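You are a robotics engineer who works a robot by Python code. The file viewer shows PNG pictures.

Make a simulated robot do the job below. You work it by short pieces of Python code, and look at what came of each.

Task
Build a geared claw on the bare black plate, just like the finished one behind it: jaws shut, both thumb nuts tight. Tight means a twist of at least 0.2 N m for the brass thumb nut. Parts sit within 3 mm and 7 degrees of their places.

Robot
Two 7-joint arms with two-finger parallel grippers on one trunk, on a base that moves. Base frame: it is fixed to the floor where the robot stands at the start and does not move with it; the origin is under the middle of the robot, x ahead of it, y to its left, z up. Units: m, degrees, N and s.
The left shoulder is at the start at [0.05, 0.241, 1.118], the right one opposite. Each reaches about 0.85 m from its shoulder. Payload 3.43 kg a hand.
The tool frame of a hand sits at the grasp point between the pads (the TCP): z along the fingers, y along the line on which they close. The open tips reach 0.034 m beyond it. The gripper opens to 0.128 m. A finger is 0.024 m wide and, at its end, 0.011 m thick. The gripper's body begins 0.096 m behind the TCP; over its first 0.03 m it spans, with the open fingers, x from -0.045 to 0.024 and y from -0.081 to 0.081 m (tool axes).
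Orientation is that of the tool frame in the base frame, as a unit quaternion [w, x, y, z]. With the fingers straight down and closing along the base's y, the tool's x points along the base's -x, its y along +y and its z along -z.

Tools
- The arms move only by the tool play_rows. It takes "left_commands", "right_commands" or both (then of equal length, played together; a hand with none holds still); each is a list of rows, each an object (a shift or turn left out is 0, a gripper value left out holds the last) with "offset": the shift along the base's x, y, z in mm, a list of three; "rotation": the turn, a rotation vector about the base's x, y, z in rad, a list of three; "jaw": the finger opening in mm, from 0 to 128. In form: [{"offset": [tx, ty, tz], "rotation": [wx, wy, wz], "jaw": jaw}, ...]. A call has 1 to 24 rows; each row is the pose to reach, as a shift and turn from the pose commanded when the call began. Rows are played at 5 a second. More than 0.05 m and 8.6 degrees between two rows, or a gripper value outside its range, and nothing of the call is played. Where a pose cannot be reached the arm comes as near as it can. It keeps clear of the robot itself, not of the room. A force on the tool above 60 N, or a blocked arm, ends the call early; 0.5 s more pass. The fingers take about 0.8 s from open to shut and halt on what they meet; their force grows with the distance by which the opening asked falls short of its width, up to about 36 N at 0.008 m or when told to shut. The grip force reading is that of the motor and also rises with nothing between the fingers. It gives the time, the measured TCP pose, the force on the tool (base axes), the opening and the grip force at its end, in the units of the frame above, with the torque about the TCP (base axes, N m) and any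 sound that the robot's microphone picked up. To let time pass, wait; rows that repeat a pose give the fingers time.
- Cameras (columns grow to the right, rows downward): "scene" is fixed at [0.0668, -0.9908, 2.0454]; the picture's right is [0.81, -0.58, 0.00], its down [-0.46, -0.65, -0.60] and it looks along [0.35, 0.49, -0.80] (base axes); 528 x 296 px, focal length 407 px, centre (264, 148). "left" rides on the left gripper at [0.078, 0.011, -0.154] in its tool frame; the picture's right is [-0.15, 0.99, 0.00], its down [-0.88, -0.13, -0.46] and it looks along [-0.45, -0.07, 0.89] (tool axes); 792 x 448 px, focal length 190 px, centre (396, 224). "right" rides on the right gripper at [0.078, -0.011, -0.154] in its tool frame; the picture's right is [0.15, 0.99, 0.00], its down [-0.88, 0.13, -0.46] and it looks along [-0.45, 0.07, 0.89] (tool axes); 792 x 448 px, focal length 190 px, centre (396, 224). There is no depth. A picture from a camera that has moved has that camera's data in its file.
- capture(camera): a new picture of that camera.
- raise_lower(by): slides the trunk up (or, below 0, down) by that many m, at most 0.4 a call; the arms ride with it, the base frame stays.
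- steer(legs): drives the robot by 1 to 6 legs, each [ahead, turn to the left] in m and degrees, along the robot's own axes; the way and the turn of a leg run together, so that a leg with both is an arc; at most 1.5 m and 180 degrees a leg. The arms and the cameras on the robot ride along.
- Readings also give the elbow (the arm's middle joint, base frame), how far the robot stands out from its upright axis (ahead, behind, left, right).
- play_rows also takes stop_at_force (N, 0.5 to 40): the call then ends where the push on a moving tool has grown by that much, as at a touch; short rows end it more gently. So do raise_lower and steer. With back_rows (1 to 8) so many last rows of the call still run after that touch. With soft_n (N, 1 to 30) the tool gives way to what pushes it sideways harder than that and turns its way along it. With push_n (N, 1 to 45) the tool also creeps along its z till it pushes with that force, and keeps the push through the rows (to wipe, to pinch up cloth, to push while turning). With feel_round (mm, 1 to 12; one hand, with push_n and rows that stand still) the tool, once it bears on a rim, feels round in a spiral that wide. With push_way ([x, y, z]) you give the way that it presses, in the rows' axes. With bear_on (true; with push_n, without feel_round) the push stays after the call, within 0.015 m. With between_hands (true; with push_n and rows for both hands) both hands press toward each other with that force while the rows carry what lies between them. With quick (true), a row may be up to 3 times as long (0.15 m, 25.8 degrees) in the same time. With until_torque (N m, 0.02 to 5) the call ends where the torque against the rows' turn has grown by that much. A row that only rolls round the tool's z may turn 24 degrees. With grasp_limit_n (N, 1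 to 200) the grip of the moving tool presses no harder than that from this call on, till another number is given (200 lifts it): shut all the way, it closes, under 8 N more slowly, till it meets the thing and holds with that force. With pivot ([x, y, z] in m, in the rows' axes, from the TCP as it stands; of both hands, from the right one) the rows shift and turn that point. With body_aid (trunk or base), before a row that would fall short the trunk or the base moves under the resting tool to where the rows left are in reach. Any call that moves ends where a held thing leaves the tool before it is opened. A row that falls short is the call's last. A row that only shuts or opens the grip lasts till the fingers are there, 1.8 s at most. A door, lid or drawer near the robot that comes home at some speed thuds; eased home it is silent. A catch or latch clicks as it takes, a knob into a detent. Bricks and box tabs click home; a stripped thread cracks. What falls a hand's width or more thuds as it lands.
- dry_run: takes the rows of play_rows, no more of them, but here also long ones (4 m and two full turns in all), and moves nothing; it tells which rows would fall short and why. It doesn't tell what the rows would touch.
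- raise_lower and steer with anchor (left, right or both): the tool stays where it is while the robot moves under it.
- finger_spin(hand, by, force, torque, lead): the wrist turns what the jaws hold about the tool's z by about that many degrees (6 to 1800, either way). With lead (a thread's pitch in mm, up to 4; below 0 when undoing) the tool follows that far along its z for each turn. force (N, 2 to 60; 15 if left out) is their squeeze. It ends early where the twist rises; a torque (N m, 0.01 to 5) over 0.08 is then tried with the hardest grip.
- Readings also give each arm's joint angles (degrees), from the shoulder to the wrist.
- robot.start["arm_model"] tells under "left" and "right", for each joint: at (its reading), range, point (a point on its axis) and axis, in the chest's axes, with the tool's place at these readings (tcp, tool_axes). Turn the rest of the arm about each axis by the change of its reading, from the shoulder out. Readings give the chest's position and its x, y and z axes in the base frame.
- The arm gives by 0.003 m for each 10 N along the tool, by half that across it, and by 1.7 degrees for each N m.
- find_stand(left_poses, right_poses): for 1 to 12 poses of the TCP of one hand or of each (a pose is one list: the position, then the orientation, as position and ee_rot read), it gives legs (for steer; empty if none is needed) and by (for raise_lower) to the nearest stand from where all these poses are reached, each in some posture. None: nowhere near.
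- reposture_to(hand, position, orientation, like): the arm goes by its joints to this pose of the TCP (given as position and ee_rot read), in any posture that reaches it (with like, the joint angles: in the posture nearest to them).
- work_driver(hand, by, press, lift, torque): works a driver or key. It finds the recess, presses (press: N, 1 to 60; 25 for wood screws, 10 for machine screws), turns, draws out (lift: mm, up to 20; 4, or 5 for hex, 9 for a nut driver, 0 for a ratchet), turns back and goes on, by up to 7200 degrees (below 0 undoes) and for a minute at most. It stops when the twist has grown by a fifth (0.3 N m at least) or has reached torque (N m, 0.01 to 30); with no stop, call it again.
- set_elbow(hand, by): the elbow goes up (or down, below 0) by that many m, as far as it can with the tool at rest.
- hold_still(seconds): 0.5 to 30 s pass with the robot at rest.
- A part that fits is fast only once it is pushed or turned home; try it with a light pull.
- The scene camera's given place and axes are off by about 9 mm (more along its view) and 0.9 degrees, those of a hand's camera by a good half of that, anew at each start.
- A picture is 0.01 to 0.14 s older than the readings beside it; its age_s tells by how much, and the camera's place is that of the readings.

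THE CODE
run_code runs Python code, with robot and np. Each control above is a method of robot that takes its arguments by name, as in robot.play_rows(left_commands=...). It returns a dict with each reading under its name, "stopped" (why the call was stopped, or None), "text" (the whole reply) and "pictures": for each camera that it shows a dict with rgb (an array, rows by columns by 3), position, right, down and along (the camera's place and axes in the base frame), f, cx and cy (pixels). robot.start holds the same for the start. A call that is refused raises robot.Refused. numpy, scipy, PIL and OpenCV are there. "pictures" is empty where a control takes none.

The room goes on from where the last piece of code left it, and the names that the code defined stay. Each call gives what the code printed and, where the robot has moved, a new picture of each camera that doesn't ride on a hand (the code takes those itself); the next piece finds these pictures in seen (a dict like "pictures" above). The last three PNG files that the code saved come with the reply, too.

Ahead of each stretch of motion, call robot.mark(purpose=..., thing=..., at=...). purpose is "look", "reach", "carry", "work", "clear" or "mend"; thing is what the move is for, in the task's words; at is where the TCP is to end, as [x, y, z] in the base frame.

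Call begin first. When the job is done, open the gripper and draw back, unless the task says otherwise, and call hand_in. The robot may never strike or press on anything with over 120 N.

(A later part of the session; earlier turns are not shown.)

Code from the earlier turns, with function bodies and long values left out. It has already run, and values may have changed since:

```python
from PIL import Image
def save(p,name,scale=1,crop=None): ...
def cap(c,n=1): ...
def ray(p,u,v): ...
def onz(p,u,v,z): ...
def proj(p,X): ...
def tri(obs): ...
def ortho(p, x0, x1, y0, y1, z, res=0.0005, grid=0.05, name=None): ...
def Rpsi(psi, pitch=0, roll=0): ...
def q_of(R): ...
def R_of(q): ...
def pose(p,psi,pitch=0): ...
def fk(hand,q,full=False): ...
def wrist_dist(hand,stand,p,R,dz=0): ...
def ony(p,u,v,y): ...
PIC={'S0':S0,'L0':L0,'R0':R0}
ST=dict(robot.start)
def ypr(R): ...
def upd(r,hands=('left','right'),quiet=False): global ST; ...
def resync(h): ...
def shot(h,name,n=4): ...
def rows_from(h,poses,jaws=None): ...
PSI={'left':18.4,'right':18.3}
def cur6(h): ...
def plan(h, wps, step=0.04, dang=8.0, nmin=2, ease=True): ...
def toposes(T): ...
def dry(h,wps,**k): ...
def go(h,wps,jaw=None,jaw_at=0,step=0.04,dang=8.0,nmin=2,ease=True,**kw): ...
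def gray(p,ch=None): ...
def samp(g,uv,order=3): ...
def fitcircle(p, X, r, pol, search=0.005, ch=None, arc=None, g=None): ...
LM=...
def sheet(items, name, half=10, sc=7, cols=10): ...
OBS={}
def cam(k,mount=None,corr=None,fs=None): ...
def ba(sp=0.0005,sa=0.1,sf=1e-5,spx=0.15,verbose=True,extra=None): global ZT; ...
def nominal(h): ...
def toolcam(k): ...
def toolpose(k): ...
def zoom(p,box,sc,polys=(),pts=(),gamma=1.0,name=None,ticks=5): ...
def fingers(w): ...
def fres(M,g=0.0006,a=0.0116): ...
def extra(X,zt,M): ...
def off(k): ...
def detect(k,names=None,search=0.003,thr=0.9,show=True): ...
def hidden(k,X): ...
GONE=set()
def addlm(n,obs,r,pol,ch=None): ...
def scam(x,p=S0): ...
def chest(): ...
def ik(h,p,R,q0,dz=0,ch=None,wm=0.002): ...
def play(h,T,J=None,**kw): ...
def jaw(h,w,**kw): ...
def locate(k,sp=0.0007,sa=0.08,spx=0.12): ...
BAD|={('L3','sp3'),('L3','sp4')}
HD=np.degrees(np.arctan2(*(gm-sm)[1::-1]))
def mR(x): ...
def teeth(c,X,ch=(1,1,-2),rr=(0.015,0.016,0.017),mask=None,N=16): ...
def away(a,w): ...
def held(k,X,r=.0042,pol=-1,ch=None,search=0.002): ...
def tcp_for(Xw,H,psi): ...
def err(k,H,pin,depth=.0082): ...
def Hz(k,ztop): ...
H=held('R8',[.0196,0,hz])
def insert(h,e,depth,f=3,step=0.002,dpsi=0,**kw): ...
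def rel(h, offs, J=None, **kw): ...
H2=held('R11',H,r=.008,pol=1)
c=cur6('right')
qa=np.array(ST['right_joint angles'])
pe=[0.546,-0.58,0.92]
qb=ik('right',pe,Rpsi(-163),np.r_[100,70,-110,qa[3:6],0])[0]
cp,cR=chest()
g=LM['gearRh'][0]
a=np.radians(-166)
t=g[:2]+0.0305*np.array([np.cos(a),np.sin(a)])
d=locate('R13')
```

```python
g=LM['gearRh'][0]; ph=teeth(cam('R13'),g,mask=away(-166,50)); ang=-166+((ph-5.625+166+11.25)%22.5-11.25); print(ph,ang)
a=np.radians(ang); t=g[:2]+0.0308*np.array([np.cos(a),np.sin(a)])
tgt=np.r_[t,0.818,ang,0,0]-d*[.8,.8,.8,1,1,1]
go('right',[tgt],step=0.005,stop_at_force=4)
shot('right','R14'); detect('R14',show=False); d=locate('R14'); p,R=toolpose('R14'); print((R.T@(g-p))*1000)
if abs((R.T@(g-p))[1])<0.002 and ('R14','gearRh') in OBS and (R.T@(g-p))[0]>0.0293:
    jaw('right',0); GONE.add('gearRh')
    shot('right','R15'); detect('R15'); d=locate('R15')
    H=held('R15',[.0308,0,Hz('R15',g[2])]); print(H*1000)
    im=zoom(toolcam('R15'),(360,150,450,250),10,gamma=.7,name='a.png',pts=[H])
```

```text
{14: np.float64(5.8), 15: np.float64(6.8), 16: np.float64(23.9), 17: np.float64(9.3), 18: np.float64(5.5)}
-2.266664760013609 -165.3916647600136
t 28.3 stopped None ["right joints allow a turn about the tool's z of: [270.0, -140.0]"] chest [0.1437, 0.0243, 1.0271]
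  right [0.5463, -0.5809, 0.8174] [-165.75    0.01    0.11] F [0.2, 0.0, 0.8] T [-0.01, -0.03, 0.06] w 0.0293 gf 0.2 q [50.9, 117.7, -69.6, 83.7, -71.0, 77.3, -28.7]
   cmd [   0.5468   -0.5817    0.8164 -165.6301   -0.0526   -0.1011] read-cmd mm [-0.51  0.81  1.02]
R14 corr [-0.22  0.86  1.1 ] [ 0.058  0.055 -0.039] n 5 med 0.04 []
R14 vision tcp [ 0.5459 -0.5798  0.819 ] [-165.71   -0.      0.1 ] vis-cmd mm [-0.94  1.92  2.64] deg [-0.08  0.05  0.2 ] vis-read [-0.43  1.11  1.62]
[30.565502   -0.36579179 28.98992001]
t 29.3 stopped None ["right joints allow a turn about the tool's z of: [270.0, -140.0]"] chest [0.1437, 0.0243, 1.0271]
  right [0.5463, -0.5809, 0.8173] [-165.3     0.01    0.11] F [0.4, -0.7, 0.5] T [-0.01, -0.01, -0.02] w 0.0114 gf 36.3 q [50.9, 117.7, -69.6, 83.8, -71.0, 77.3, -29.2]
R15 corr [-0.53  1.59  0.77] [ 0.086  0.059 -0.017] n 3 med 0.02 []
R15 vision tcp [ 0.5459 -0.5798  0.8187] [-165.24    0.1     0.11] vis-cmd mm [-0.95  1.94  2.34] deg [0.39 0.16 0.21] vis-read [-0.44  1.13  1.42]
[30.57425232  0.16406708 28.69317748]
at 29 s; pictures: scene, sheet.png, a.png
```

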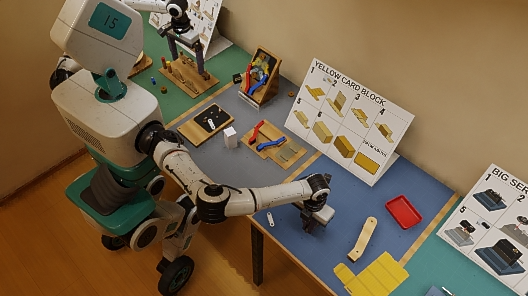

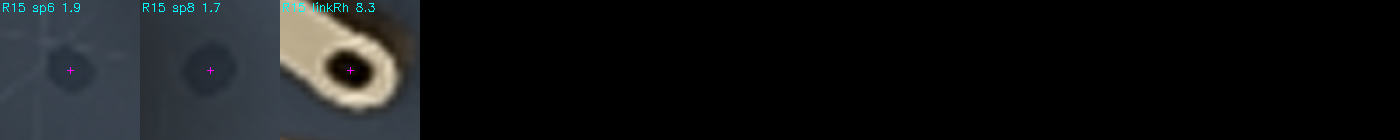

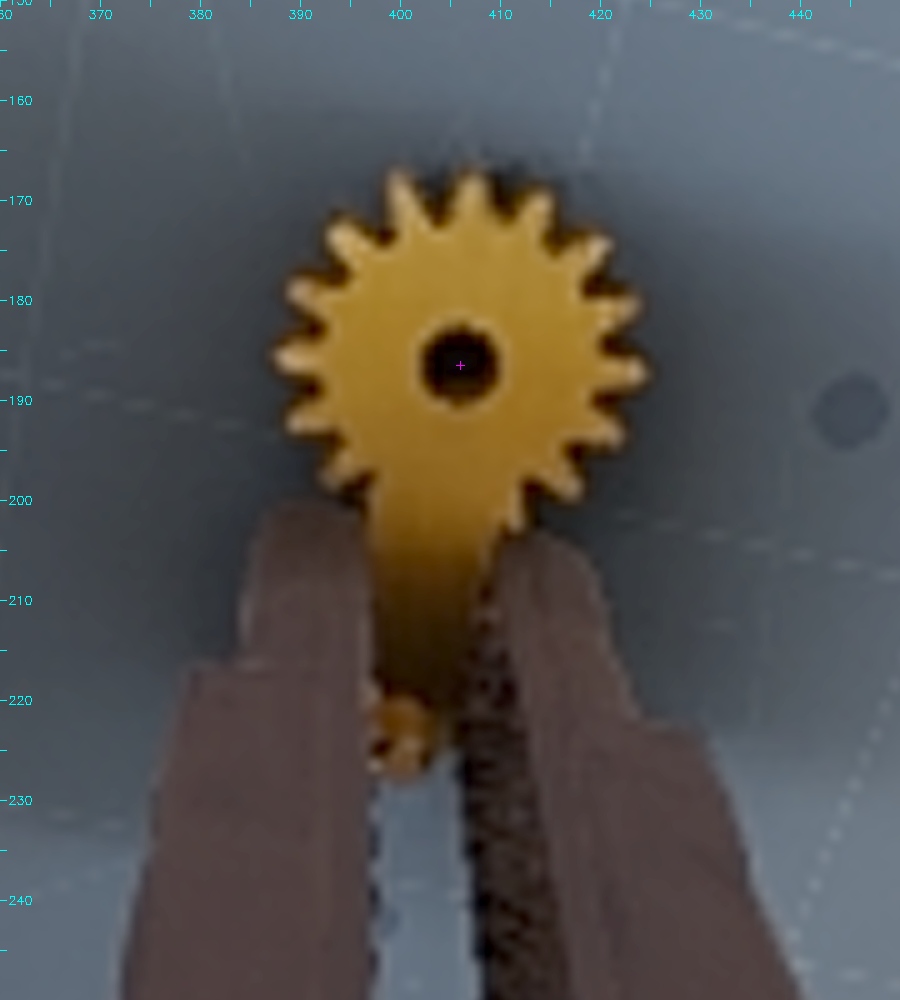

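```python
dP=np.array([.0001,-.0001,.0015,.15,.1,-.1])
tgt=tcp_for(LM['pGR'][0]+[0,0,.008+.003],H,HD-110)-dP; print(tgt)
robot.mark(purpose='carry',thing='yellow gear',at=[tgt[0],tgt[1],0.84])
c=cur6('right')
go('right',[[c[0],c[1]+.01,0.93,-163],[0.55,-0.3,0.97,-130],[tgt[0],tgt[1],0.955,tgt[3]],tgt],step=0.04)
shot('right','R16'); BAD.add(('R16','pGR')); detect('R16',search=0.002); d=locate('R16')
H=held('R16',H); print(H*1000); e=err('R16',H,LM['pGR'][0],.008)
im=zoom(cam('R16'),(350,130,460,250),9,gamma=.7,name='a.png',pts=[LM['pGR'][0]])
```

```text
[   0.54236443   -0.02794119    0.8516945  -100.42887726   -0.1           0.1       ]
t 33.5 stopped None ["right joints allow a turn about the tool's z of: [170.0, -180.0]"] chest [0.1436, 0.0243, 1.0265]
  right [0.5419, -0.0303, 0.8522] [-100.39    0.07    0.09] F [-1.3, -0.5, 0.8] T [-0.01, -0.01, 0.01] w 0.0114 gf 36.1 q [-46.1, 139.8, 52.3, 123.5, -65.1, 68.6, 6.3]
   cmd [   0.5424   -0.0279    0.8517 -100.4289   -0.1       0.1   ] read-cmd mm [-0.46 -2.36  0.51]
R16 corr [-0.12  1.57  0.02] [0.006 0.036 0.1  ] n 9 med 0.04 []
R16 vision tcp [ 0.5419 -0.029   0.8525] [-100.28    0.08    0.15] vis-cmd mm [-0.42 -1.03  0.76] deg [0.15 0.18 0.05] vis-read [0.05 1.33 0.25]
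[30.66420496  0.14571204 28.69317748]
hole bottom - pin top (mm) [-0.44 -0.9   2.22]
at 34 s; pictures: scene, sheet.png, a.png
```

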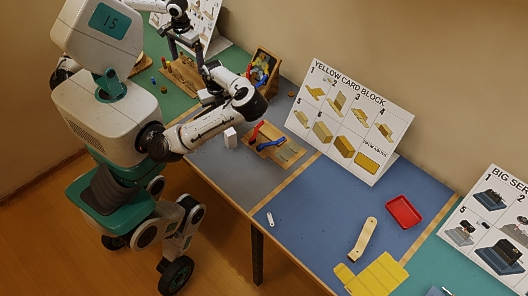

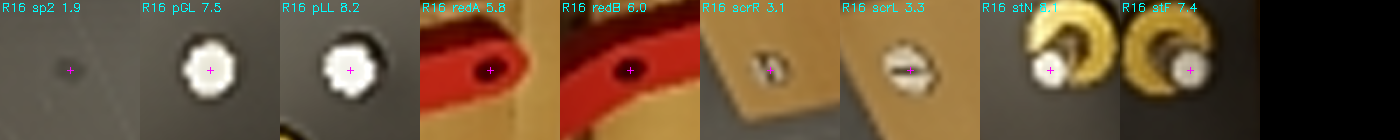

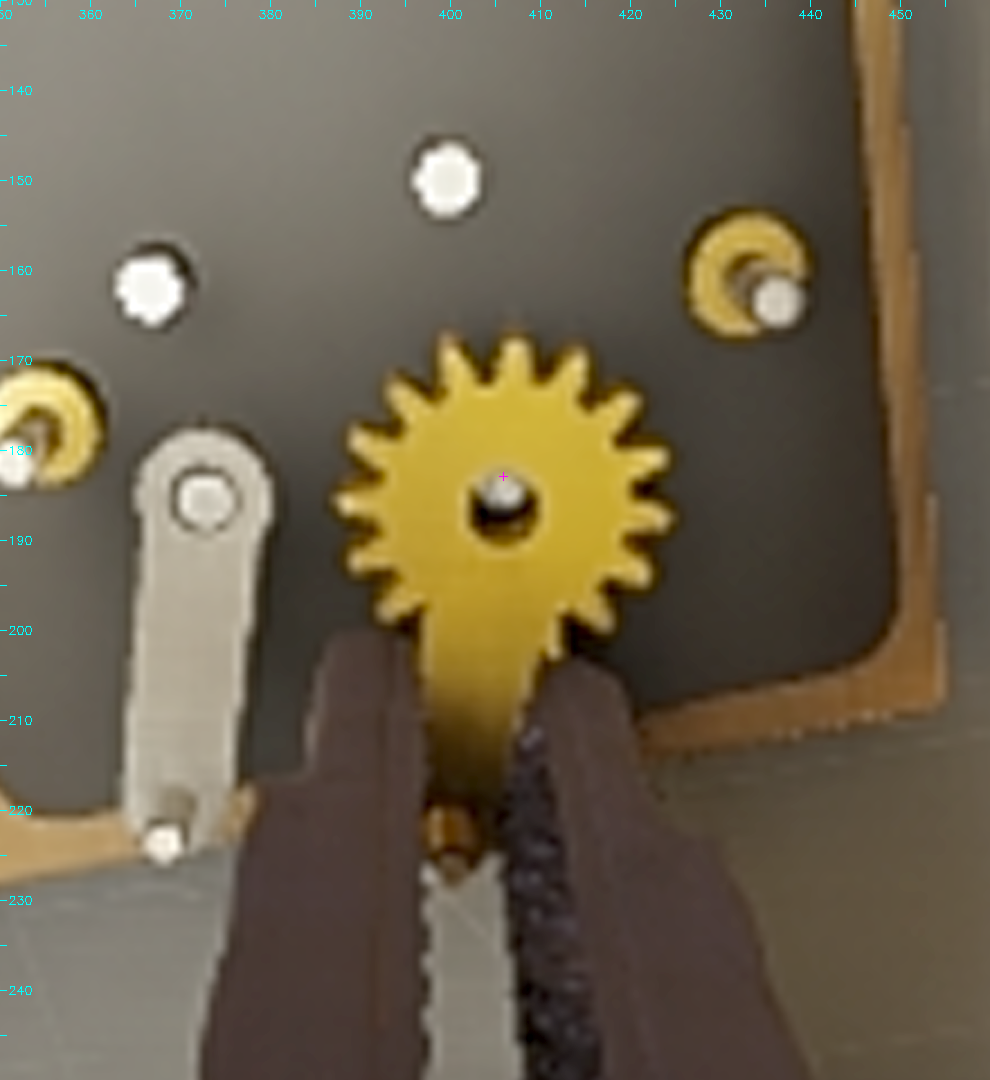

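```python
rel('right',[[.35,.7,-.7],[.35,.7,-1.3]])
shot('right','R17'); BAD.add(('R17','pGR')); detect('R17',search=0.002,show=False); d=locate('R17'); e=err('R17',H,LM['pGR'][0],.008)
def down(h,e,depth,f=4,gain=1.0,dpsi=0):
    x,y=-e[:2]*1000*gain; tot=e[2]*1000+depth
    zs=[max(0,e[2]*1000-0.3),e[2]*1000+1]+list(np.linspace(e[2]*1000+1,tot,int(np.ceil((depth-1)/2.2))+1)[1:])
    return rel(h,[[x,y,-z,dpsi] for z in zs],stop_at_force=f)
if np.linalg.norm(e[:2])<0.0009:
    down('right',e,9.0)
    shot('right','R18'); BAD.add(('R18','pGR')); detect('R18',search=0.002); d=locate('R18'); e=err('R18',H,LM['pGR'][0],.008)
    im=zoom(cam('R18'),(350,130,460,250),9,gamma=.7,name='a.png',pts=[LM['pGR'][0]])
```

```text
t 34.1 stopped None ["right joints allow a turn about the tool's z of: [170.0, -180.0]"] chest [0.1437, 0.0242, 1.0265]
  right [0.5423, -0.0273, 0.8509] [-100.39   -0.01    0.16] F [0.0, 0.9, -0.7] T [-0.02, 0.01, 0.02] w 0.0114 gf 36.5 q [-46.2, 140.1, 52.2, 123.3, -65.1, 68.4, 6.3]
   cmd [   0.5427   -0.0272    0.8504 -100.4289   -0.1       0.1   ] read-cmd mm [-0.41 -0.06  0.51]
R17 corr [-0.35  1.06  0.45] [-0.016 -0.011  0.06 ] n 9 med 0.03 []
R17 vision tcp [ 0.5425 -0.0284  0.8515] [-100.29    0.03    0.16] vis-cmd mm [-0.26 -1.12  1.13] deg [0.14 0.13 0.06] vis-read [ 0.15 -1.06  0.62]
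hole bottom - pin top (mm) [ 0.09 -0.27  1.31]
t 35.7 stopped None ["right joints allow a turn about the tool's z of: [170.0, -180.0]"] chest [0.1436, 0.0242, 1.0265]
  right [0.5438, -0.0279, 0.8415] [-100.55   -0.1     0.23] F [1.2, -0.8, 0.2] T [0.04, -0.02, -0.04] w 0.0114 gf 37.0 q [-47.1, 140.5, 51.4, 123.8, -66.5, 67.0, 7.2]
   cmd [   0.5426   -0.027     0.8401 -100.4289   -0.1       0.1   ] read-cmd mm [ 1.17 -0.92  1.42]
R18 corr [0.   0.74 0.69] [-0.006 -0.009  0.051] n 8 med 0.04 []
R18 vision tcp [ 0.542  -0.0277  0.8423] [-100.35   -0.      0.2 ] vis-cmd mm [-0.59 -0.75  2.25] deg [0.08 0.1  0.1 ] vis-read [-1.77  0.18  0.83]
hole bottom - pin top (mm) [-0.27  0.38 -7.86]
at 36 s; pictures: scene, sheet.png, a.png
```

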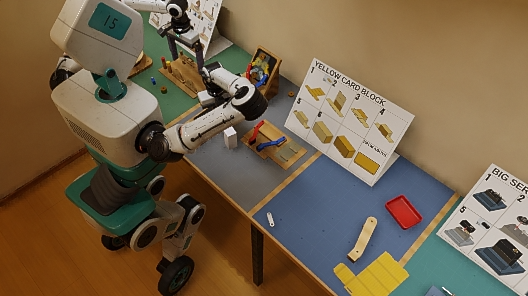

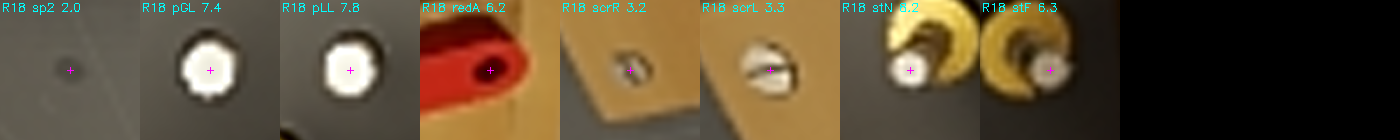

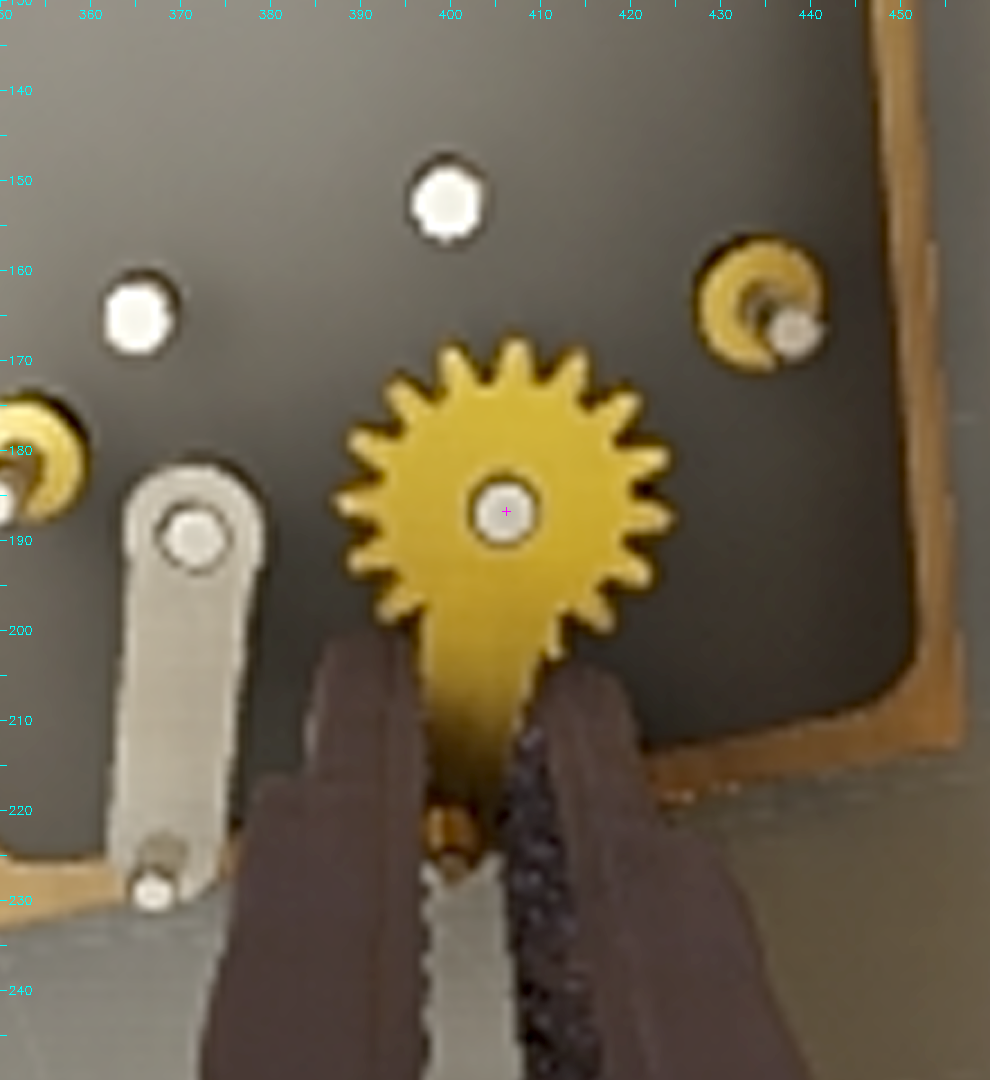

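```python
im=ortho(cam('R13'),0.43,0.50,-0.52,-0.44,LM['linkRh'][0][2],res=0.000125,grid=0.01,name='b.png')
def bardir(c,X,a0,w=0.007,s0=0.012,s1=0.033,ch=None,rng=6):
    g=gray(c,ch); s=np.linspace(s0,s1,25); best=[]
    for a in np.arange(a0-rng,a0+rng,0.1):
        u=np.array([np.cos(np.radians(a)),np.sin(np.radians(a)),0]); n=np.array([-u[1],u[0],0]); v=0
        for sg in (-1,1):
            v+=np.sqrt(np.abs((samp(g,proj(c,X+s[:,None]*u+sg*n*(w-.0007)))-samp(g,proj(c,X+s[:,None]*u+sg*n*(w+.0007)))).mean()))
        best.append((v,a))
    return max(best)[1]
g=LM['linkRh'][0]; ang=bardir(cam('R13'),g,68); print(g,ang,bardir(cam('R1'),g,68))
a=np.radians(ang); t=g[:2]+0.021*np.array([np.cos(a),np.sin(a)])
robot.mark(purpose='clear',thing='yellow gear',at=[0.542,-0.028,0.9])
jaw('right',21); GONE.add('pGR')
c=cur6('right')
go('right',[[c[0],c[1],0.89,c[3]]],step=0.03)
shot('right','R19'); detect('R19',search=0.002,show=False); d=locate('R19')
im=ortho(cam('R19'),0.46,0.6,-0.07,0.08,0.813,res=0.0002,grid=0.02,name='a.png')
robot.mark(purpose='reach',thing='second white link',at=[t[0],t[1],0.817])
go('right',[[c[0]-.005,c[1]-.01,0.965,c[3]],[0.49,-0.3,0.965,ang-180],[t[0],t[1],0.94,ang-180],[t[0],t[1]-.001,0.843,ang-180]],jaw=30,step=0.045)
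shot('right','R20'); detect('R20',show=False); d=locate('R20')
im=ortho(cam('R20'),0.43,0.50,-0.52,-0.44,LM['linkRh'][0][2],res=0.000125,grid=0.01,name='c.png')
```

```text
[ 0.45610615 -0.49719292  0.79037512] 68.7000000000001 69.50000000000011
t 36.4 stopped None ["right joints allow a turn about the tool's z of: [170.0, -180.0]"] chest [0.1436, 0.0243, 1.0265]
  right [0.5428, -0.0284, 0.84] [-100.55   -0.1     0.23] F [0.2, 0.5, 0.2] T [0.0, -0.02, 0.03] w 0.0206 gf 0.1 q [-47.2, 140.5, 51.3, 123.8, -66.6, 66.8, 7.2]
t 37.4 stopped None ["right joints allow a turn about the tool's z of: [170.0, -180.0]"] chest [0.1437, 0.0243, 1.0265]
  right [0.5419, -0.0278, 0.8914] [-100.55   -0.18    0.15] F [0.3, 0.4, -1.0] T [0.0, 0.01, 0.01] w 0.0206 gf 0.0 q [-41.5, 139.7, 54.5, 121.3, -59.2, 73.2, 3.7]
   cmd [   0.5426   -0.027     0.89   -100.4289   -0.        0.    ] read-cmd mm [-0.73 -0.82  1.4 ]
R19 corr [-0.47  1.14 -0.57] [ 0.007  0.04  -0.001] n 9 med 0.06 []
R19 vision tcp [ 0.5422 -0.0278  0.8924] [-100.38   -0.13    0.25] vis-cmd mm [-0.42 -0.84  2.41] deg [ 0.05 -0.13  0.25] vis-read [ 0.31 -0.02  1.01]
t 41.9 stopped None ["right joints allow a turn about the tool's z of: [250.0, -100.0]"] chest [0.1437, 0.0243, 1.0269]
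  right [0.4624, -0.4785, 0.8427] [-111.09   -0.09    0.06] F [0.6, -0.2, 1.8] T [-0.02, 0.0, 0.0] w 0.0295 gf 0.1 q [72.6, 133.7, -74.8, 117.2, -78.1, 86.5, -65.8]
   cmd [   0.4637   -0.4786    0.843  -111.3      -0.        0.    ] read-cmd mm [-1.33  0.13 -0.3 ]
R20 corr [0.14 0.85 1.  ] [-0.016 -0.044  0.057] n 2 med 0.06 []
R20 vision tcp [ 0.4625 -0.4773  0.8432] [-111.04   -0.23    0.15] vis-cmd mm [-1.25  1.33  0.22] deg [ 0.26 -0.23  0.15] vis-read [0.08 1.2  0.52]
at 42 s; pictures: scene, b.png, a.png, c.png
```

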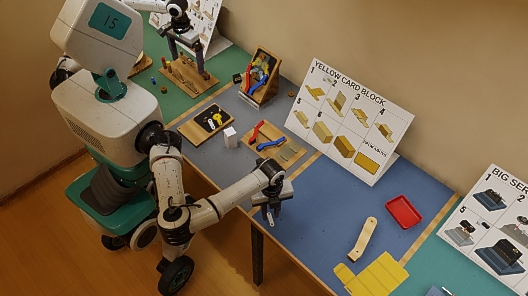

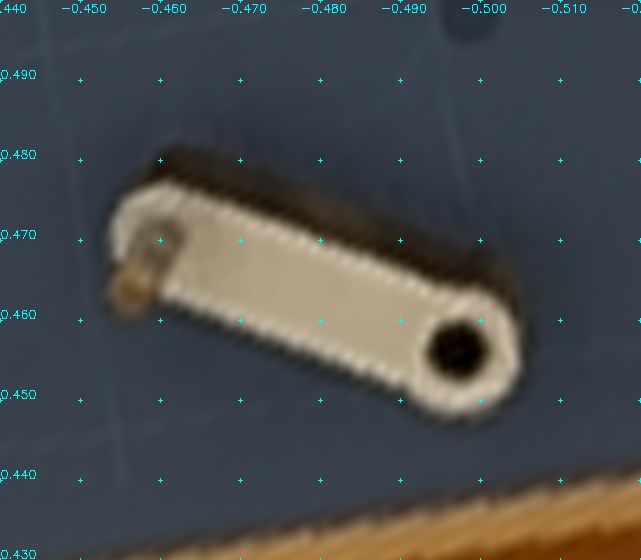

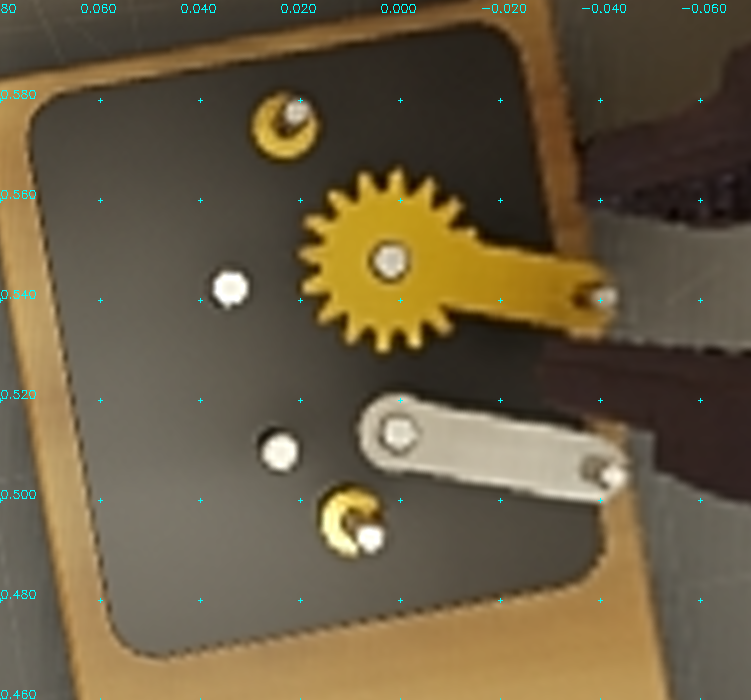

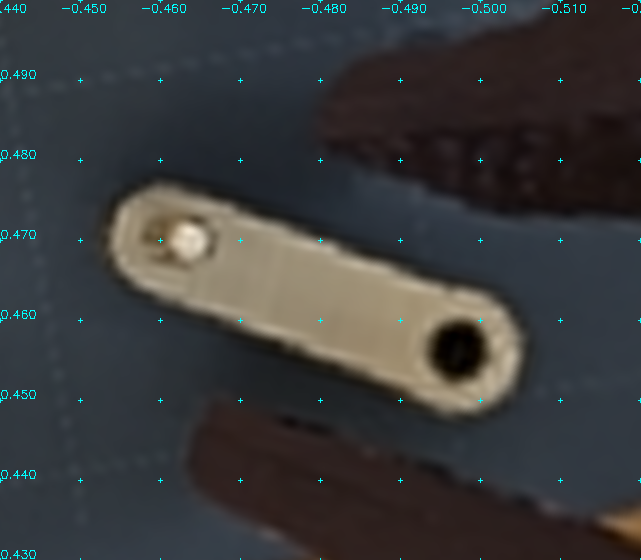

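```python
LM['linkRh']=(LM['linkRh'][0],.0042,-1)
g=LM['linkRh'][0]; ang=bardir(cam('R20'),g,68); a=np.radians(ang); u=np.array([np.cos(a),np.sin(a),0]); t=g+0.0205*u; print(ang)
LM['linkRp']=(g+0.0398*u+[0,0,.010],.0026,1); detect('R20',['linkRp'],search=0.002,show=False)
tgt=np.r_[t[:2],0.8177,ang-180,0,0]-d*[.8,.8,0,1,1,1]-[0,0,.0015,0,0,0]
go('right',[tgt],step=0.005,stop_at_force=4)
shot('right','R21'); detect('R21',show=False); d=locate('R21'); p,R=toolpose('R21'); print((R.T@(g-p))*1000)
if abs((R.T@(g-p))[1])<0.002 and ('R21','linkRh') in OBS:
    jaw('right',0); GONE|={'linkRh','linkRp'}
    shot('right','R22'); detect('R22',show=False); d=locate('R22')
    hz=Hz('R21',g[2])
    H0=held('R21',[-.0205,0,hz]); E0=held('R21',[.0193,0,hz-.010],r=.0026,pol=1); E1=held('R22',[.0193,0,hz-.010],r=.0026,pol=1)
    F0=fitcircle(toolcam('R21'),[.0193,0,hz],.007,1,.002,arc=(-80,80))[2]; F1=fitcircle(toolcam('R22'),[.0193,0,hz],.007,1,.002,arc=(-80,80))[2]
    print(H0*1000,E0*1000,E1*1000,F0*1000,F1*1000)
    H=H0+F1-F0
    im=np.hstack([zoom(toolcam('R21'),(370,170,440,250),10,gamma=.7,pts=[H0,E0,F0]),zoom(toolcam('R22'),(370,170,440,250),10,gamma=.7,pts=[H,E1,F1])]); Image.fromarray(im).save('a.png')
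```

```text
69.0000000000001
t 43.7 stopped None ["right joints allow a turn about the tool's z of: [240.0, -100.0]"] chest [0.1437, 0.0243, 1.0269]
  right [0.4646, -0.4793, 0.8167] [-111.03    0.25   -0.04] F [0.3, 0.1, 0.2] T [0.01, -0.01, 0.01] w 0.0295 gf 0.1 q [72.2, 132.8, -79.4, 117.5, -80.8, 82.4, -65.3]
   cmd [   0.4645   -0.4791    0.8162 -111.2571    0.2349   -0.1517] read-cmd mm [ 0.15 -0.18  0.5 ]
R21 corr [0.64 0.59 0.89] [-0.037 -0.036 -0.01 ] n 3 med 0.04 []
R21 vision tcp [ 0.4639 -0.4788  0.817 ] [-110.97    0.37    0.08] vis-cmd mm [-0.56  0.29  0.82] deg [0.28 0.14 0.23] vis-read [-0.71  0.47  0.32]
[-19.75768245  -0.73448092  26.77621164]
t 44.4 stopped None ["right joints allow a turn about the tool's z of: [240.0, -100.0]"] chest [0.1437, 0.0243, 1.0269]
  right [0.4646, -0.4793, 0.8166] [-111.03    0.25   -0.04] F [-0.5, 0.0, -1.0] T [0.0, 0.02, 0.01] w 0.0115 gf 36.2 q [72.2, 132.8, -79.4, 117.5, -80.8, 82.3, -65.3]
R22 corr [ 0.67 -0.05  0.44] [-0.024 -0.04   0.032] n 1 med 0.02 []
R22 vision tcp [ 0.464  -0.4796  0.8166] [-110.93    0.36    0.08] vis-cmd mm [-0.45 -0.43  0.35] deg [0.32 0.12 0.23] vis-read [-0.59 -0.25 -0.05]
[-19.53432188  -0.71788464  26.64859813] [19.59110374 -0.67690678 16.64859813] [22.71125131  3.2452243  16.64859813] [19.17397394 -0.89091473 26.64859813] [19.34525452  0.10535431 26.64859813]
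at 44 s; pictures: scene, a.png
```

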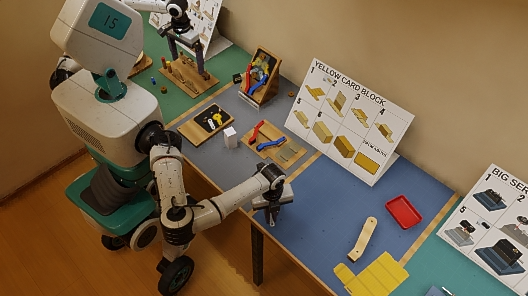

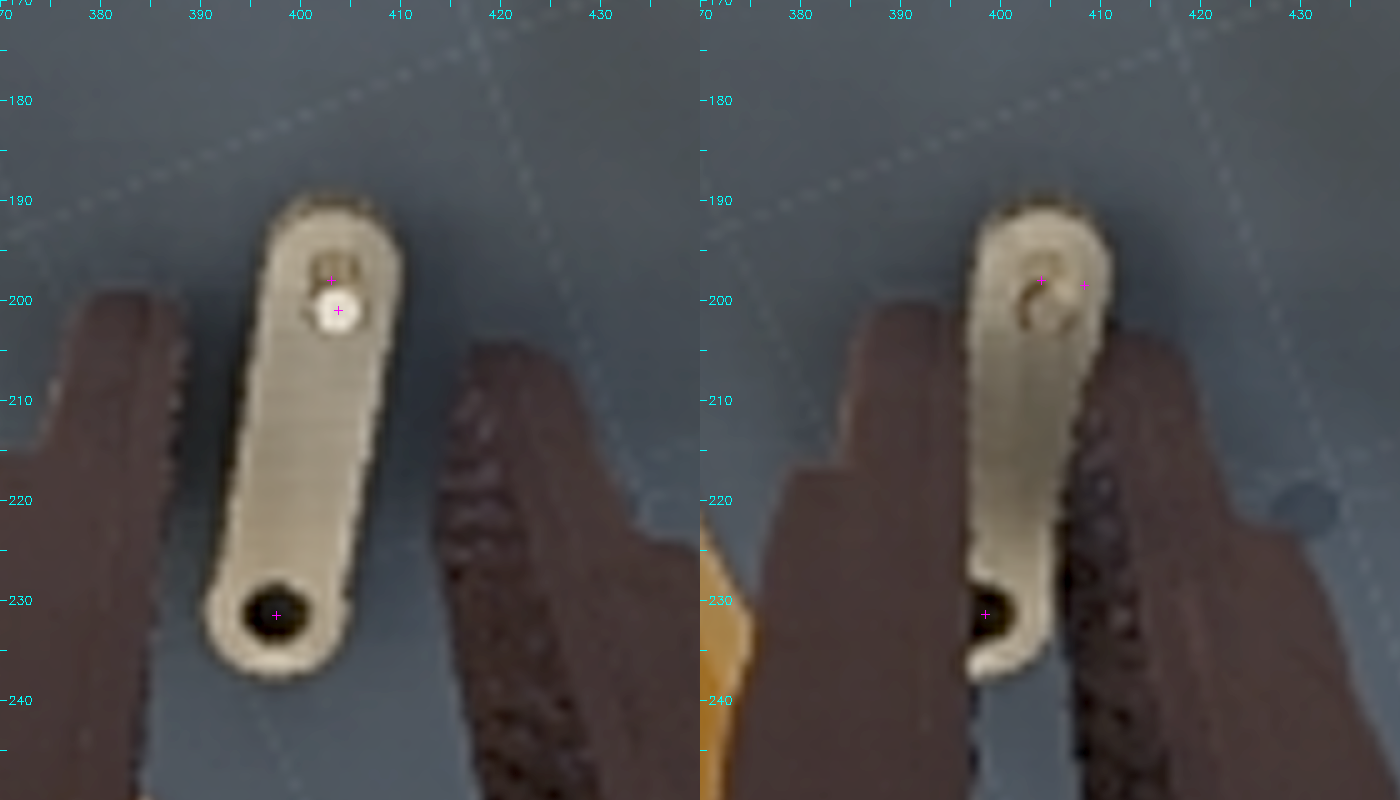

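```python
H[1]=0.00018; HR=H.copy()
g=LM['gearLh'][0]; ph=teeth(cam('L3'),g,mask=away(-71,50)); angL=-71+((ph-5.625+71+11.25)%22.5-11.25); print(g,angL,bardir(cam('L3'),g,-71,s0=.02,s1=.036,ch=(1,0,0)))
ql=np.array(ST['left_joint angles'])
for nm,p,psi,j7 in [('gearL',[0.379,0.307,0.817],-71,-80),('gearLup',[0.379,0.307,0.92],-71,-80),('pinGL',[0.528,0.061,0.84],-240,-170),('pinGL',[0.528,0.061,0.84],-240,170),('gearLrev',[0.379,0.307,0.817],109,100),('pinGLrev',[0.528,0.061,0.84],-60,0)]:
    print(nm,ik('left',p,Rpsi(psi),np.r_[ql[:6],j7]))
dry('left',[[0.40,0.30,0.95,-60],[0.379,0.307,0.817,-71],[0.379,0.307,0.817,-71],[0.379,0.307,0.92,-80],[0.528,0.061,0.92,-240],[0.528,0.061,0.84,-240]])
dry('left',[[0.40,0.30,0.95,100],[0.379,0.307,0.817,109],[0.379,0.307,0.817,109],[0.379,0.307,0.92,100],[0.528,0.061,0.92,-60],[0.528,0.061,0.84,-60]])
dry('left',[[0.40,0.30,0.95,-60],[0.379,0.307,0.817,-71],[0.379,0.307,0.817,-71],[0.379,0.307,0.92,-60],[0.528,0.061,0.92,120],[0.528,0.061,0.84,120]])
print('blue servo top',tri([(cam('L1'),974/2,255/2),(cam('L0'),1108/2,292/2)]),'pegs',tri([(cam('L1'),960/2,357/2),(cam('L0'),1121/2,388/2)]),tri([(cam('L1'),1001/2,357/2),(cam('L0'),1164/2,377/2)]))
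```

```text
{14: np.float64(8.7), 15: np.float64(6.4), 16: np.float64(30.5), 17: np.float64(11.9), 18: np.float64(8.7)}
[0.36870199 0.33538405 0.79017086] -70.16731753250144 -70.20000000000039
gearL (array([ 114.,   54., -110.,  136.,  100.,  -80.,  -11.]), np.float64(0.0), np.float64(8.4))
gearLup (array([ 135.,   52., -111.,  130.,  121.,  -86.,  -18.]), np.float64(0.0), np.float64(14.4))
pinGL (array([  93.,   -2.,  -84.,   89.,   93.,  -96., -168.]), np.float64(0.1), np.float64(4.1))
pinGL (array([ 137.,  -16., -130.,   89.,  152.,  -55.,  166.]), np.float64(0.0), np.float64(5.8))
gearLrev (array([ 135.,   45., -134.,  136.,  107.,  -64.,  165.]), np.float64(0.1), np.float64(7.1))
pinGLrev (array([105.,  -2., -97.,  89., 106., -83.,  10.]), np.float64(0.0), np.float64(21.2))
24 left hand would fall short: row 18, 19, 20, 21, 22, 24 (row 18: joint 5, 7 at its end (1 is at the shoulder); short by 0.004 m and 42.0 degrees; another posture of the arm reaches the last pose; with body_aid the robot looks for a place from which the rows are in reach)
24 every row is in reach
24 every row is in reach
blue servo top (array([0.43657115, 0.35966517, 0.80953276]), [array([ 0.08, -0.06]), array([-0.08,  0.07])]) pegs (array([0.52393845, 0.36486457, 0.8466775 ]), [array([ 0.15, -0.09]), array([-0.14,  0.11])]) (array([0.51700342, 0.40182497, 0.8490404 ]), [array([-0.02,  0.01]), array([ 0.02, -0.02])])
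at 44 s; pictures: scene
```

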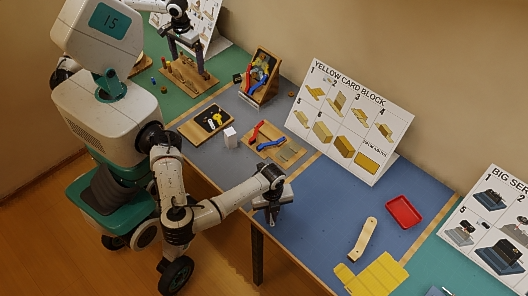

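```python
g=LM['gearLh'][0]; a=np.radians(angL); t=g[:2]+0.0308*np.array([np.cos(a),np.sin(a)])
robot.mark(purpose='reach',thing='second yellow gear',at=[t[0],t[1],0.817])
go('left',[[t[0]+.01,t[1],0.96,angL+5],[t[0],t[1],0.843,angL]],jaw=30,step=0.04)
LM['gearLh']=(g,.0042,-1)
shot('left','L4'); detect('L4'); d=locate('L4'); save(PIC['L4'],'l.png',2)
qa=np.array(ST['right_joint angles'])
p1=[0.47,-0.46,0.96]; q1=ik('right',p1,Rpsi(-108),qa,wm=1e-6)[0]; print(q1)
pe=[0.505,0.02,0.96]
qb=ik('right',pe,Rpsi(-62),np.r_[125,35,-108,120,-65,90,-15]); print(qb); qb=qb[0]
cp,cR=chest()
for s in np.linspace(0,1,11):
    t_,R,pts=fk('right',q1+(qb-q1)*s,True); print(round(s,1),(cp+cR@t_).round(3),ypr(cR@R).round(0),(cp+cR@pts[3]).round(2))
```

```text
t 47.5 stopped None ["left joints allow a turn about the tool's z of: [160.0, -180.0]"] chest [0.1436, 0.0243, 1.027]
  left [0.3788, 0.3066, 0.8424] [-70.3    0.12   0.23] F [0.0, -0.7, 0.2] T [0.0, -0.02, 0.02] w 0.03 gf 0.1 q [104.7, 55.7, -93.9, 135.1, 101.5, -89.9, -9.7]
   cmd [  0.3792   0.3064   0.843  -70.1673  -0.       0.    ] read-cmd mm [-0.35  0.19 -0.6 ]
L4 corr [0.87 0.34 0.16] [ 0.022 -0.053 -0.015] n 3 med 0.04 []
L4 vision tcp [0.3792 0.3056 0.8422] [-70.55   0.1    0.17] vis-cmd mm [ 0.04 -0.83 -0.84] deg [-0.38  0.1   0.17] vis-read [ 0.4  -1.02 -0.24]
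[ 69. 130. -50. 111. -68. 106. -65.]
(array([ 136.,   34., -108.,  116.,  -52.,   84.,  -26.]), np.float64(0.0), np.float64(28.4))
0.0 [ 0.47  -0.458  0.962] [-108.   -0.    0.] [ 0.18 -0.48  1.11]
0.1 [ 0.512 -0.408  0.934] [-103.   -9.   -1.] [ 0.23 -0.49  1.07]
0.2 [ 0.546 -0.348  0.921] [-97. -15.  -1.] [ 0.27 -0.5   1.05]
0.3 [ 0.571 -0.284  0.919] [-91. -20.  -1.] [ 0.32 -0.49  1.04]
0.4 [ 0.583 -0.219  0.926] [-85. -23.  -1.] [ 0.37 -0.48  1.03]
0.5 [ 0.584 -0.158  0.938] [-78. -24.  -1.] [ 0.42 -0.46  1.04]
0.6 [ 0.575 -0.103  0.95 ] [-73. -22.  -1.] [ 0.46 -0.43  1.07]
0.7 [ 0.558 -0.057  0.959] [-68. -19.  -1.] [ 0.49 -0.4   1.1 ]
0.8 [ 0.538 -0.021  0.964] [-64. -14.  -1.] [ 0.5  -0.36  1.13]
0.9 [0.518 0.005 0.963] [-62.  -8.  -1.] [ 0.51 -0.32  1.17]
1.0 [0.502 0.02  0.958] [-62.   0.  -0.] [ 0.5  -0.28  1.22]
at 47 s; pictures: scene, sheet.png, l.png
```

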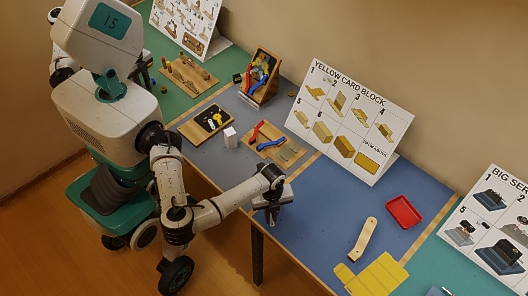

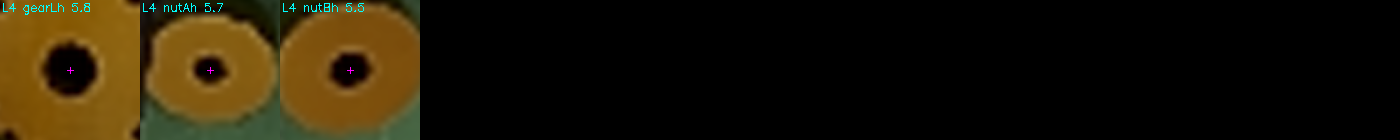

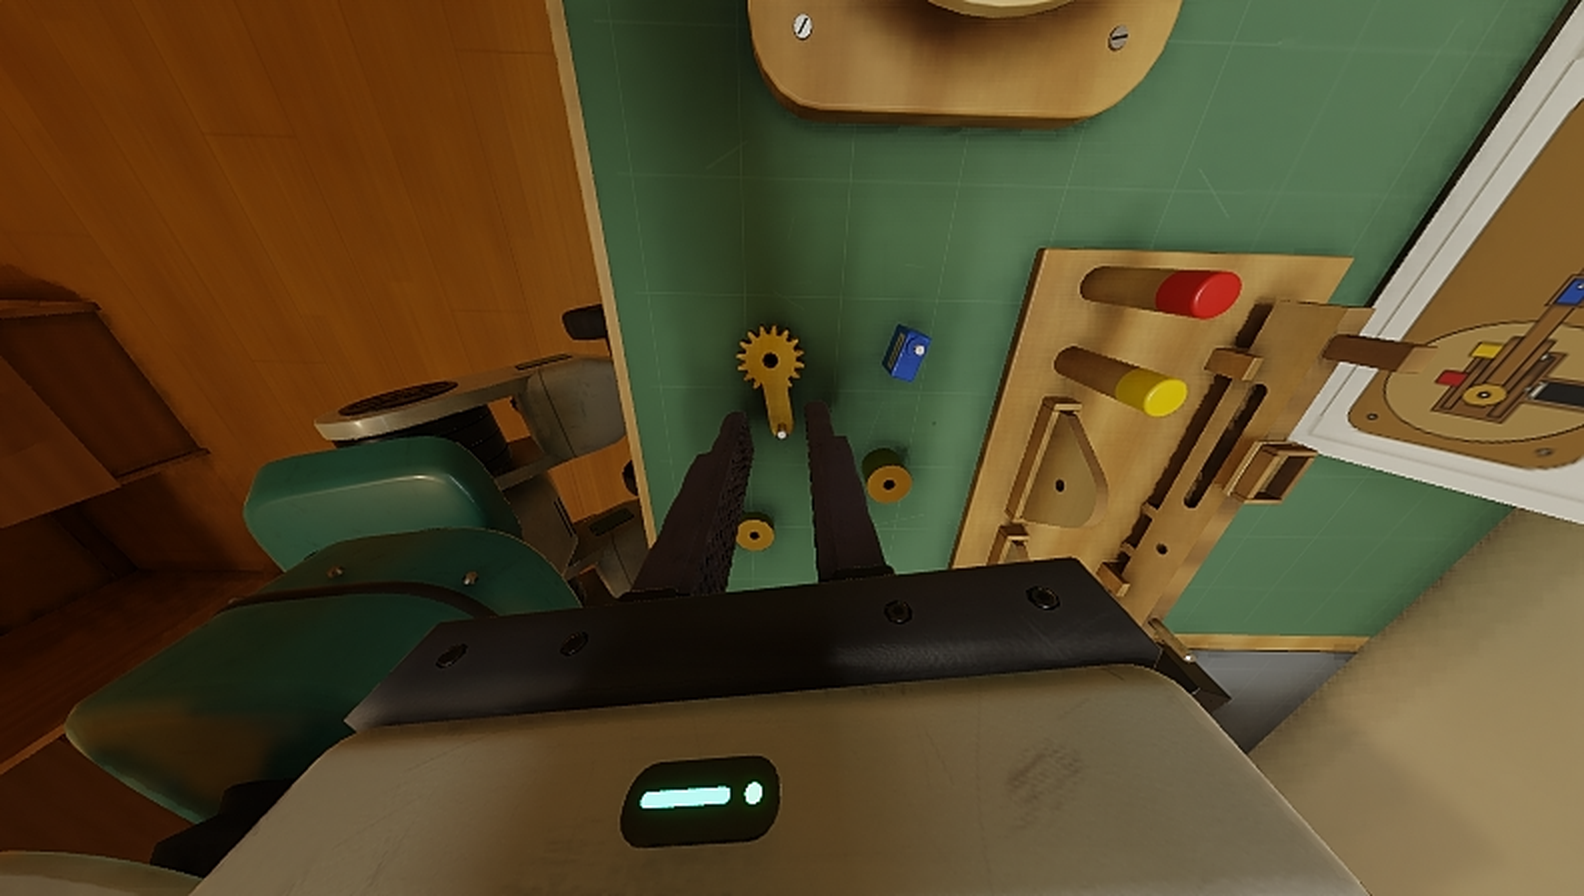

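```python
print('box',tri([(cam('R2'),946/2,57/2),(cam('L3'),320/3,335/3)]),tri([(cam('R8'),619/2,437/2),(cam('R2'),877/2,113/2)]))
H=HR; tgt=tcp_for(LM['pLL'][0]+[0,0,.008+.003],H,HD+110-180)-dP; print(tgt)
robot.mark(purpose='carry',thing='second white link',at=[tgt[0],tgt[1],0.839])
c=cur6('right')
go('right',[[c[0],c[1],0.92,c[3]],[0.47,-0.455,0.985,-108]],step=0.045)
pe=np.array([0.502,0.033,0.965])
r=upd(robot.reposture_to(hand='right',position=pe.tolist(),orientation=q_of(Rpsi(-60.4)),like=[125,36,-100,116,-58,92,-24]),('right',))
resync('right'); PSI['right']=-60.4
shot('right','R23'); detect('R23',search=0.0025); d=locate('R23'); save(PIC['R23'],'r.png',2)
```

```text
box (array([ 0.50936878, -0.14529967,  0.86423547]), [array([ 0.15, -0.3 ]), array([0.25, 0.18])]) (array([ 0.54434749, -0.14884247,  0.86336533]), [array([0.15, 0.02]), array([ 0.12, -0.24])])
[  0.49994818   0.04090862   0.8495962  -60.42887726  -0.1          0.1       ]
t 48.8 stopped None ["right joints allow a turn about the tool's z of: [250.0, -110.0]"] chest [0.1438, 0.0242, 1.0274]
  right [0.4682, -0.456, 0.9845] [-108.14   -0.      0.  ] F [0.0, 0.1, 0.0] T [-0.02, 0.04, -0.01] w 0.0115 gf 36.0 q [62.1, 132.4, -44.5, 109.2, -63.7, 105.1, -65.7]
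   cmd [   0.47    -0.455    0.985 -108.      -0.       0.   ] read-cmd mm [-1.8 -1.  -0.5]
t 52.7 stopped None [] chest [0.1435, 0.0244, 1.0274]
  right [0.5017, 0.0341, 0.9643] [-60.41  -0.31   0.08] F [1.0, 0.2, 0.6] T [0.0, 0.0, 0.0] w 0.0115 gf 35.9 q [124.2, 33.7, -94.0, 114.0, -58.1, 92.0, -21.2]
R23 corr [-0.01  0.38 -0.1 ] [-0.034  0.002  0.035] n 8 med 0.05 []
R23 vision tcp [0.5013 0.0329 0.9655] [-60.26  -0.13   0.24] vis-cmd mm [-0.43 -1.15  1.17] deg [0.16 0.18 0.16] vis-read [-0.43 -1.15  1.17]
at 53 s; pictures: scene, sheet.png, r.png
```

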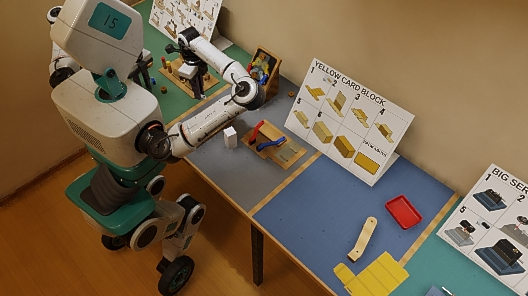

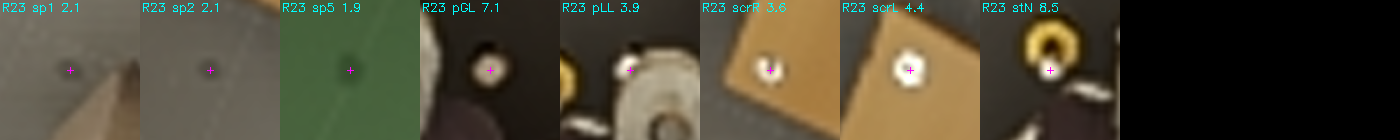

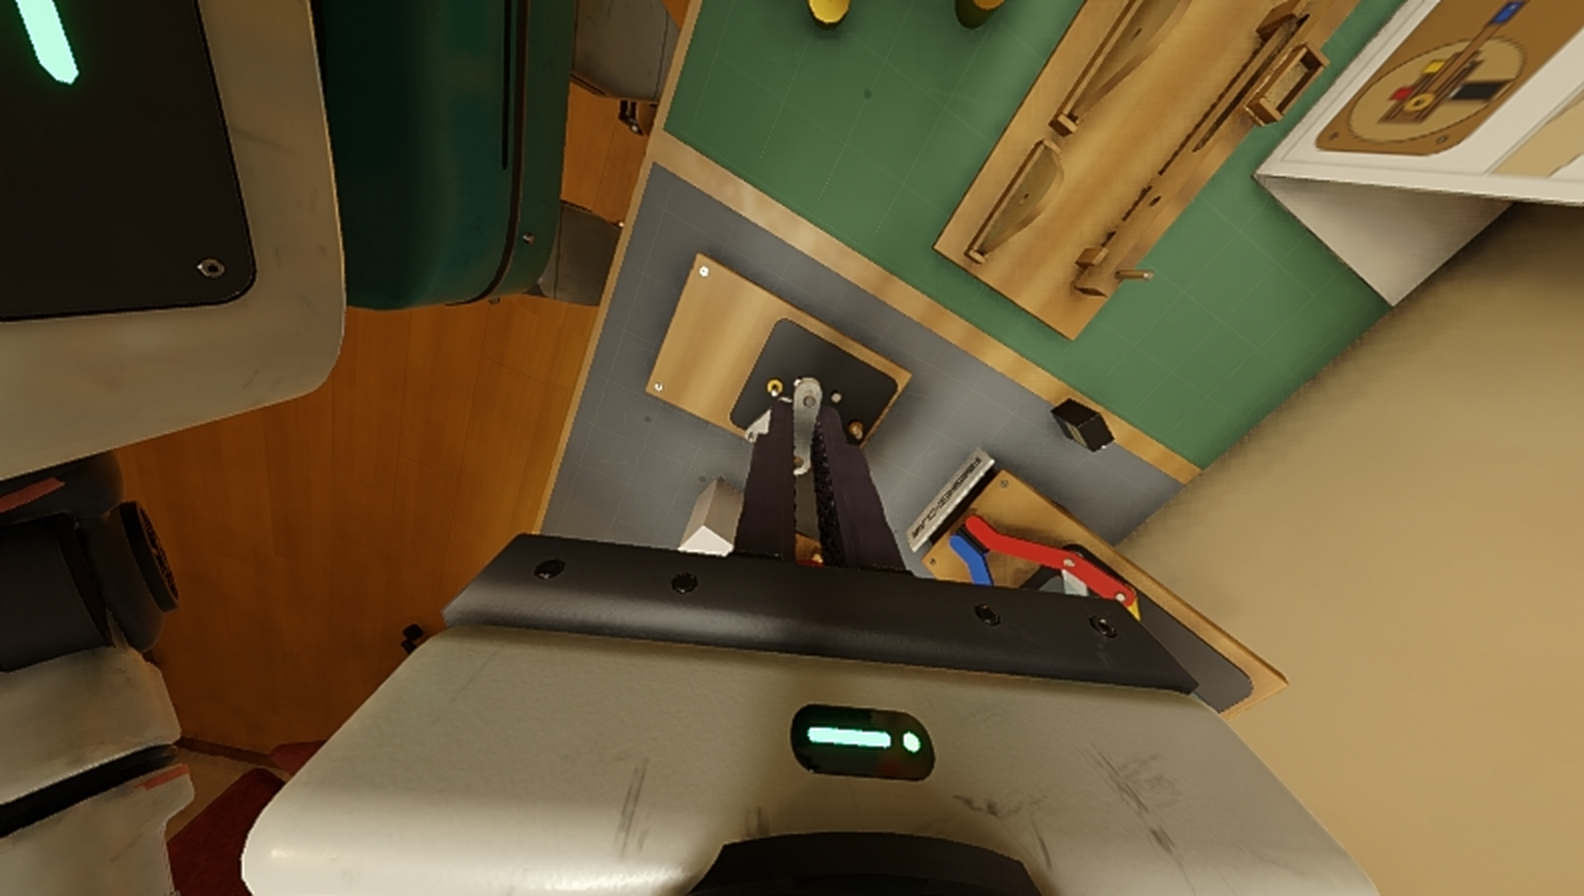

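```python
OBS.pop(('R23','pLL'),None); ba(0.0007,0.08,verbose=0,extra=extra); d=off('R23')
hz=Hz('R21',LM['linkRh'][0][2]); H0=held('R21',[-.0195,0,hz]); F0=fitcircle(toolcam('R21'),[.0193,0,hz],.007,1,.002,arc=(-80,80))[2]; F1=fitcircle(toolcam('R22'),[.0193,0,hz],.007,1,.002,arc=(-80,80))[2]
H=H0+F1-F0; H[1]-=0.0001; print(H*1000)
tgt=tcp_for(LM['pLL'][0]+[0,0,.008+.003],H,HD+110-180)-d; tgt[4]+=0.2
go('right',[tgt+[0,0,.04,0,0,0],tgt],step=0.03)
shot('right','R24'); GONE.add('pLL'); detect('R24',search=0.002); d=locate('R24'); e=err('R24',H,LM['pLL'][0],.008)
im=zoom(cam('R24'),(340,160,480,280),8,gamma=.7,name='a.png',pts=[LM['pLL'][0]]); save(PIC['R24'],'r.png',2)
```

```text
cost 254.7 n 559 ZT 0.7817 +- 0.0005 F {'left': np.float64(0.9999999110657716), 'right': np.float64(0.9999999195300296)}
left [ 7.36 -4.8   1.71] [ 0.026 -0.092 -0.145] +- [0.3  0.32 0.51] [0.063 0.053 0.052]
right [-5.82 -1.32 -2.49] [0.547 0.105 0.066] +- [0.16 0.22 0.42] [0.036 0.029 0.038]
R23 vision tcp [0.5012 0.0327 0.9654] [-60.27  -0.15   0.25] vis-cmd mm [-0.47 -1.39  1.07] deg [0.14 0.17 0.17] vis-read [-0.47 -1.39  1.07]
[-19.27652798   0.07545365  26.48750177]
t 54.2 stopped None ["right joints allow a turn about the tool's z of: [220.0, -160.0]"] chest [0.1434, 0.0244, 1.0274]
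  right [0.502, 0.0413, 0.8506] [-60.41   0.53  -0.22] F [-0.2, 0.3, -0.2] T [0.05, -0.01, 0.0] w 0.0115 gf 36.0 q [114.2, 31.4, -103.7, 120.9, -72.4, 79.8, -15.9]
   cmd [  0.5006   0.0419   0.8497 -60.4194   0.0334  -0.1688] read-cmd mm [ 1.43 -0.6   0.87]
R24 corr [-0.78  0.05  0.16] [-0.02   0.037 -0.049] n 3 med 0.03 []
R24 vision tcp [0.5013 0.0412 0.8509] [-60.32   0.57  -0.16] vis-cmd mm [ 0.78 -0.72  1.18] deg [0.1  0.54 0.01] vis-read [-0.66 -0.12  0.31]
hole bottom - pin top (mm) [1.33 0.31 3.3 ]
at 54 s; pictures: scene, sheet.png, a.png, r.png
```

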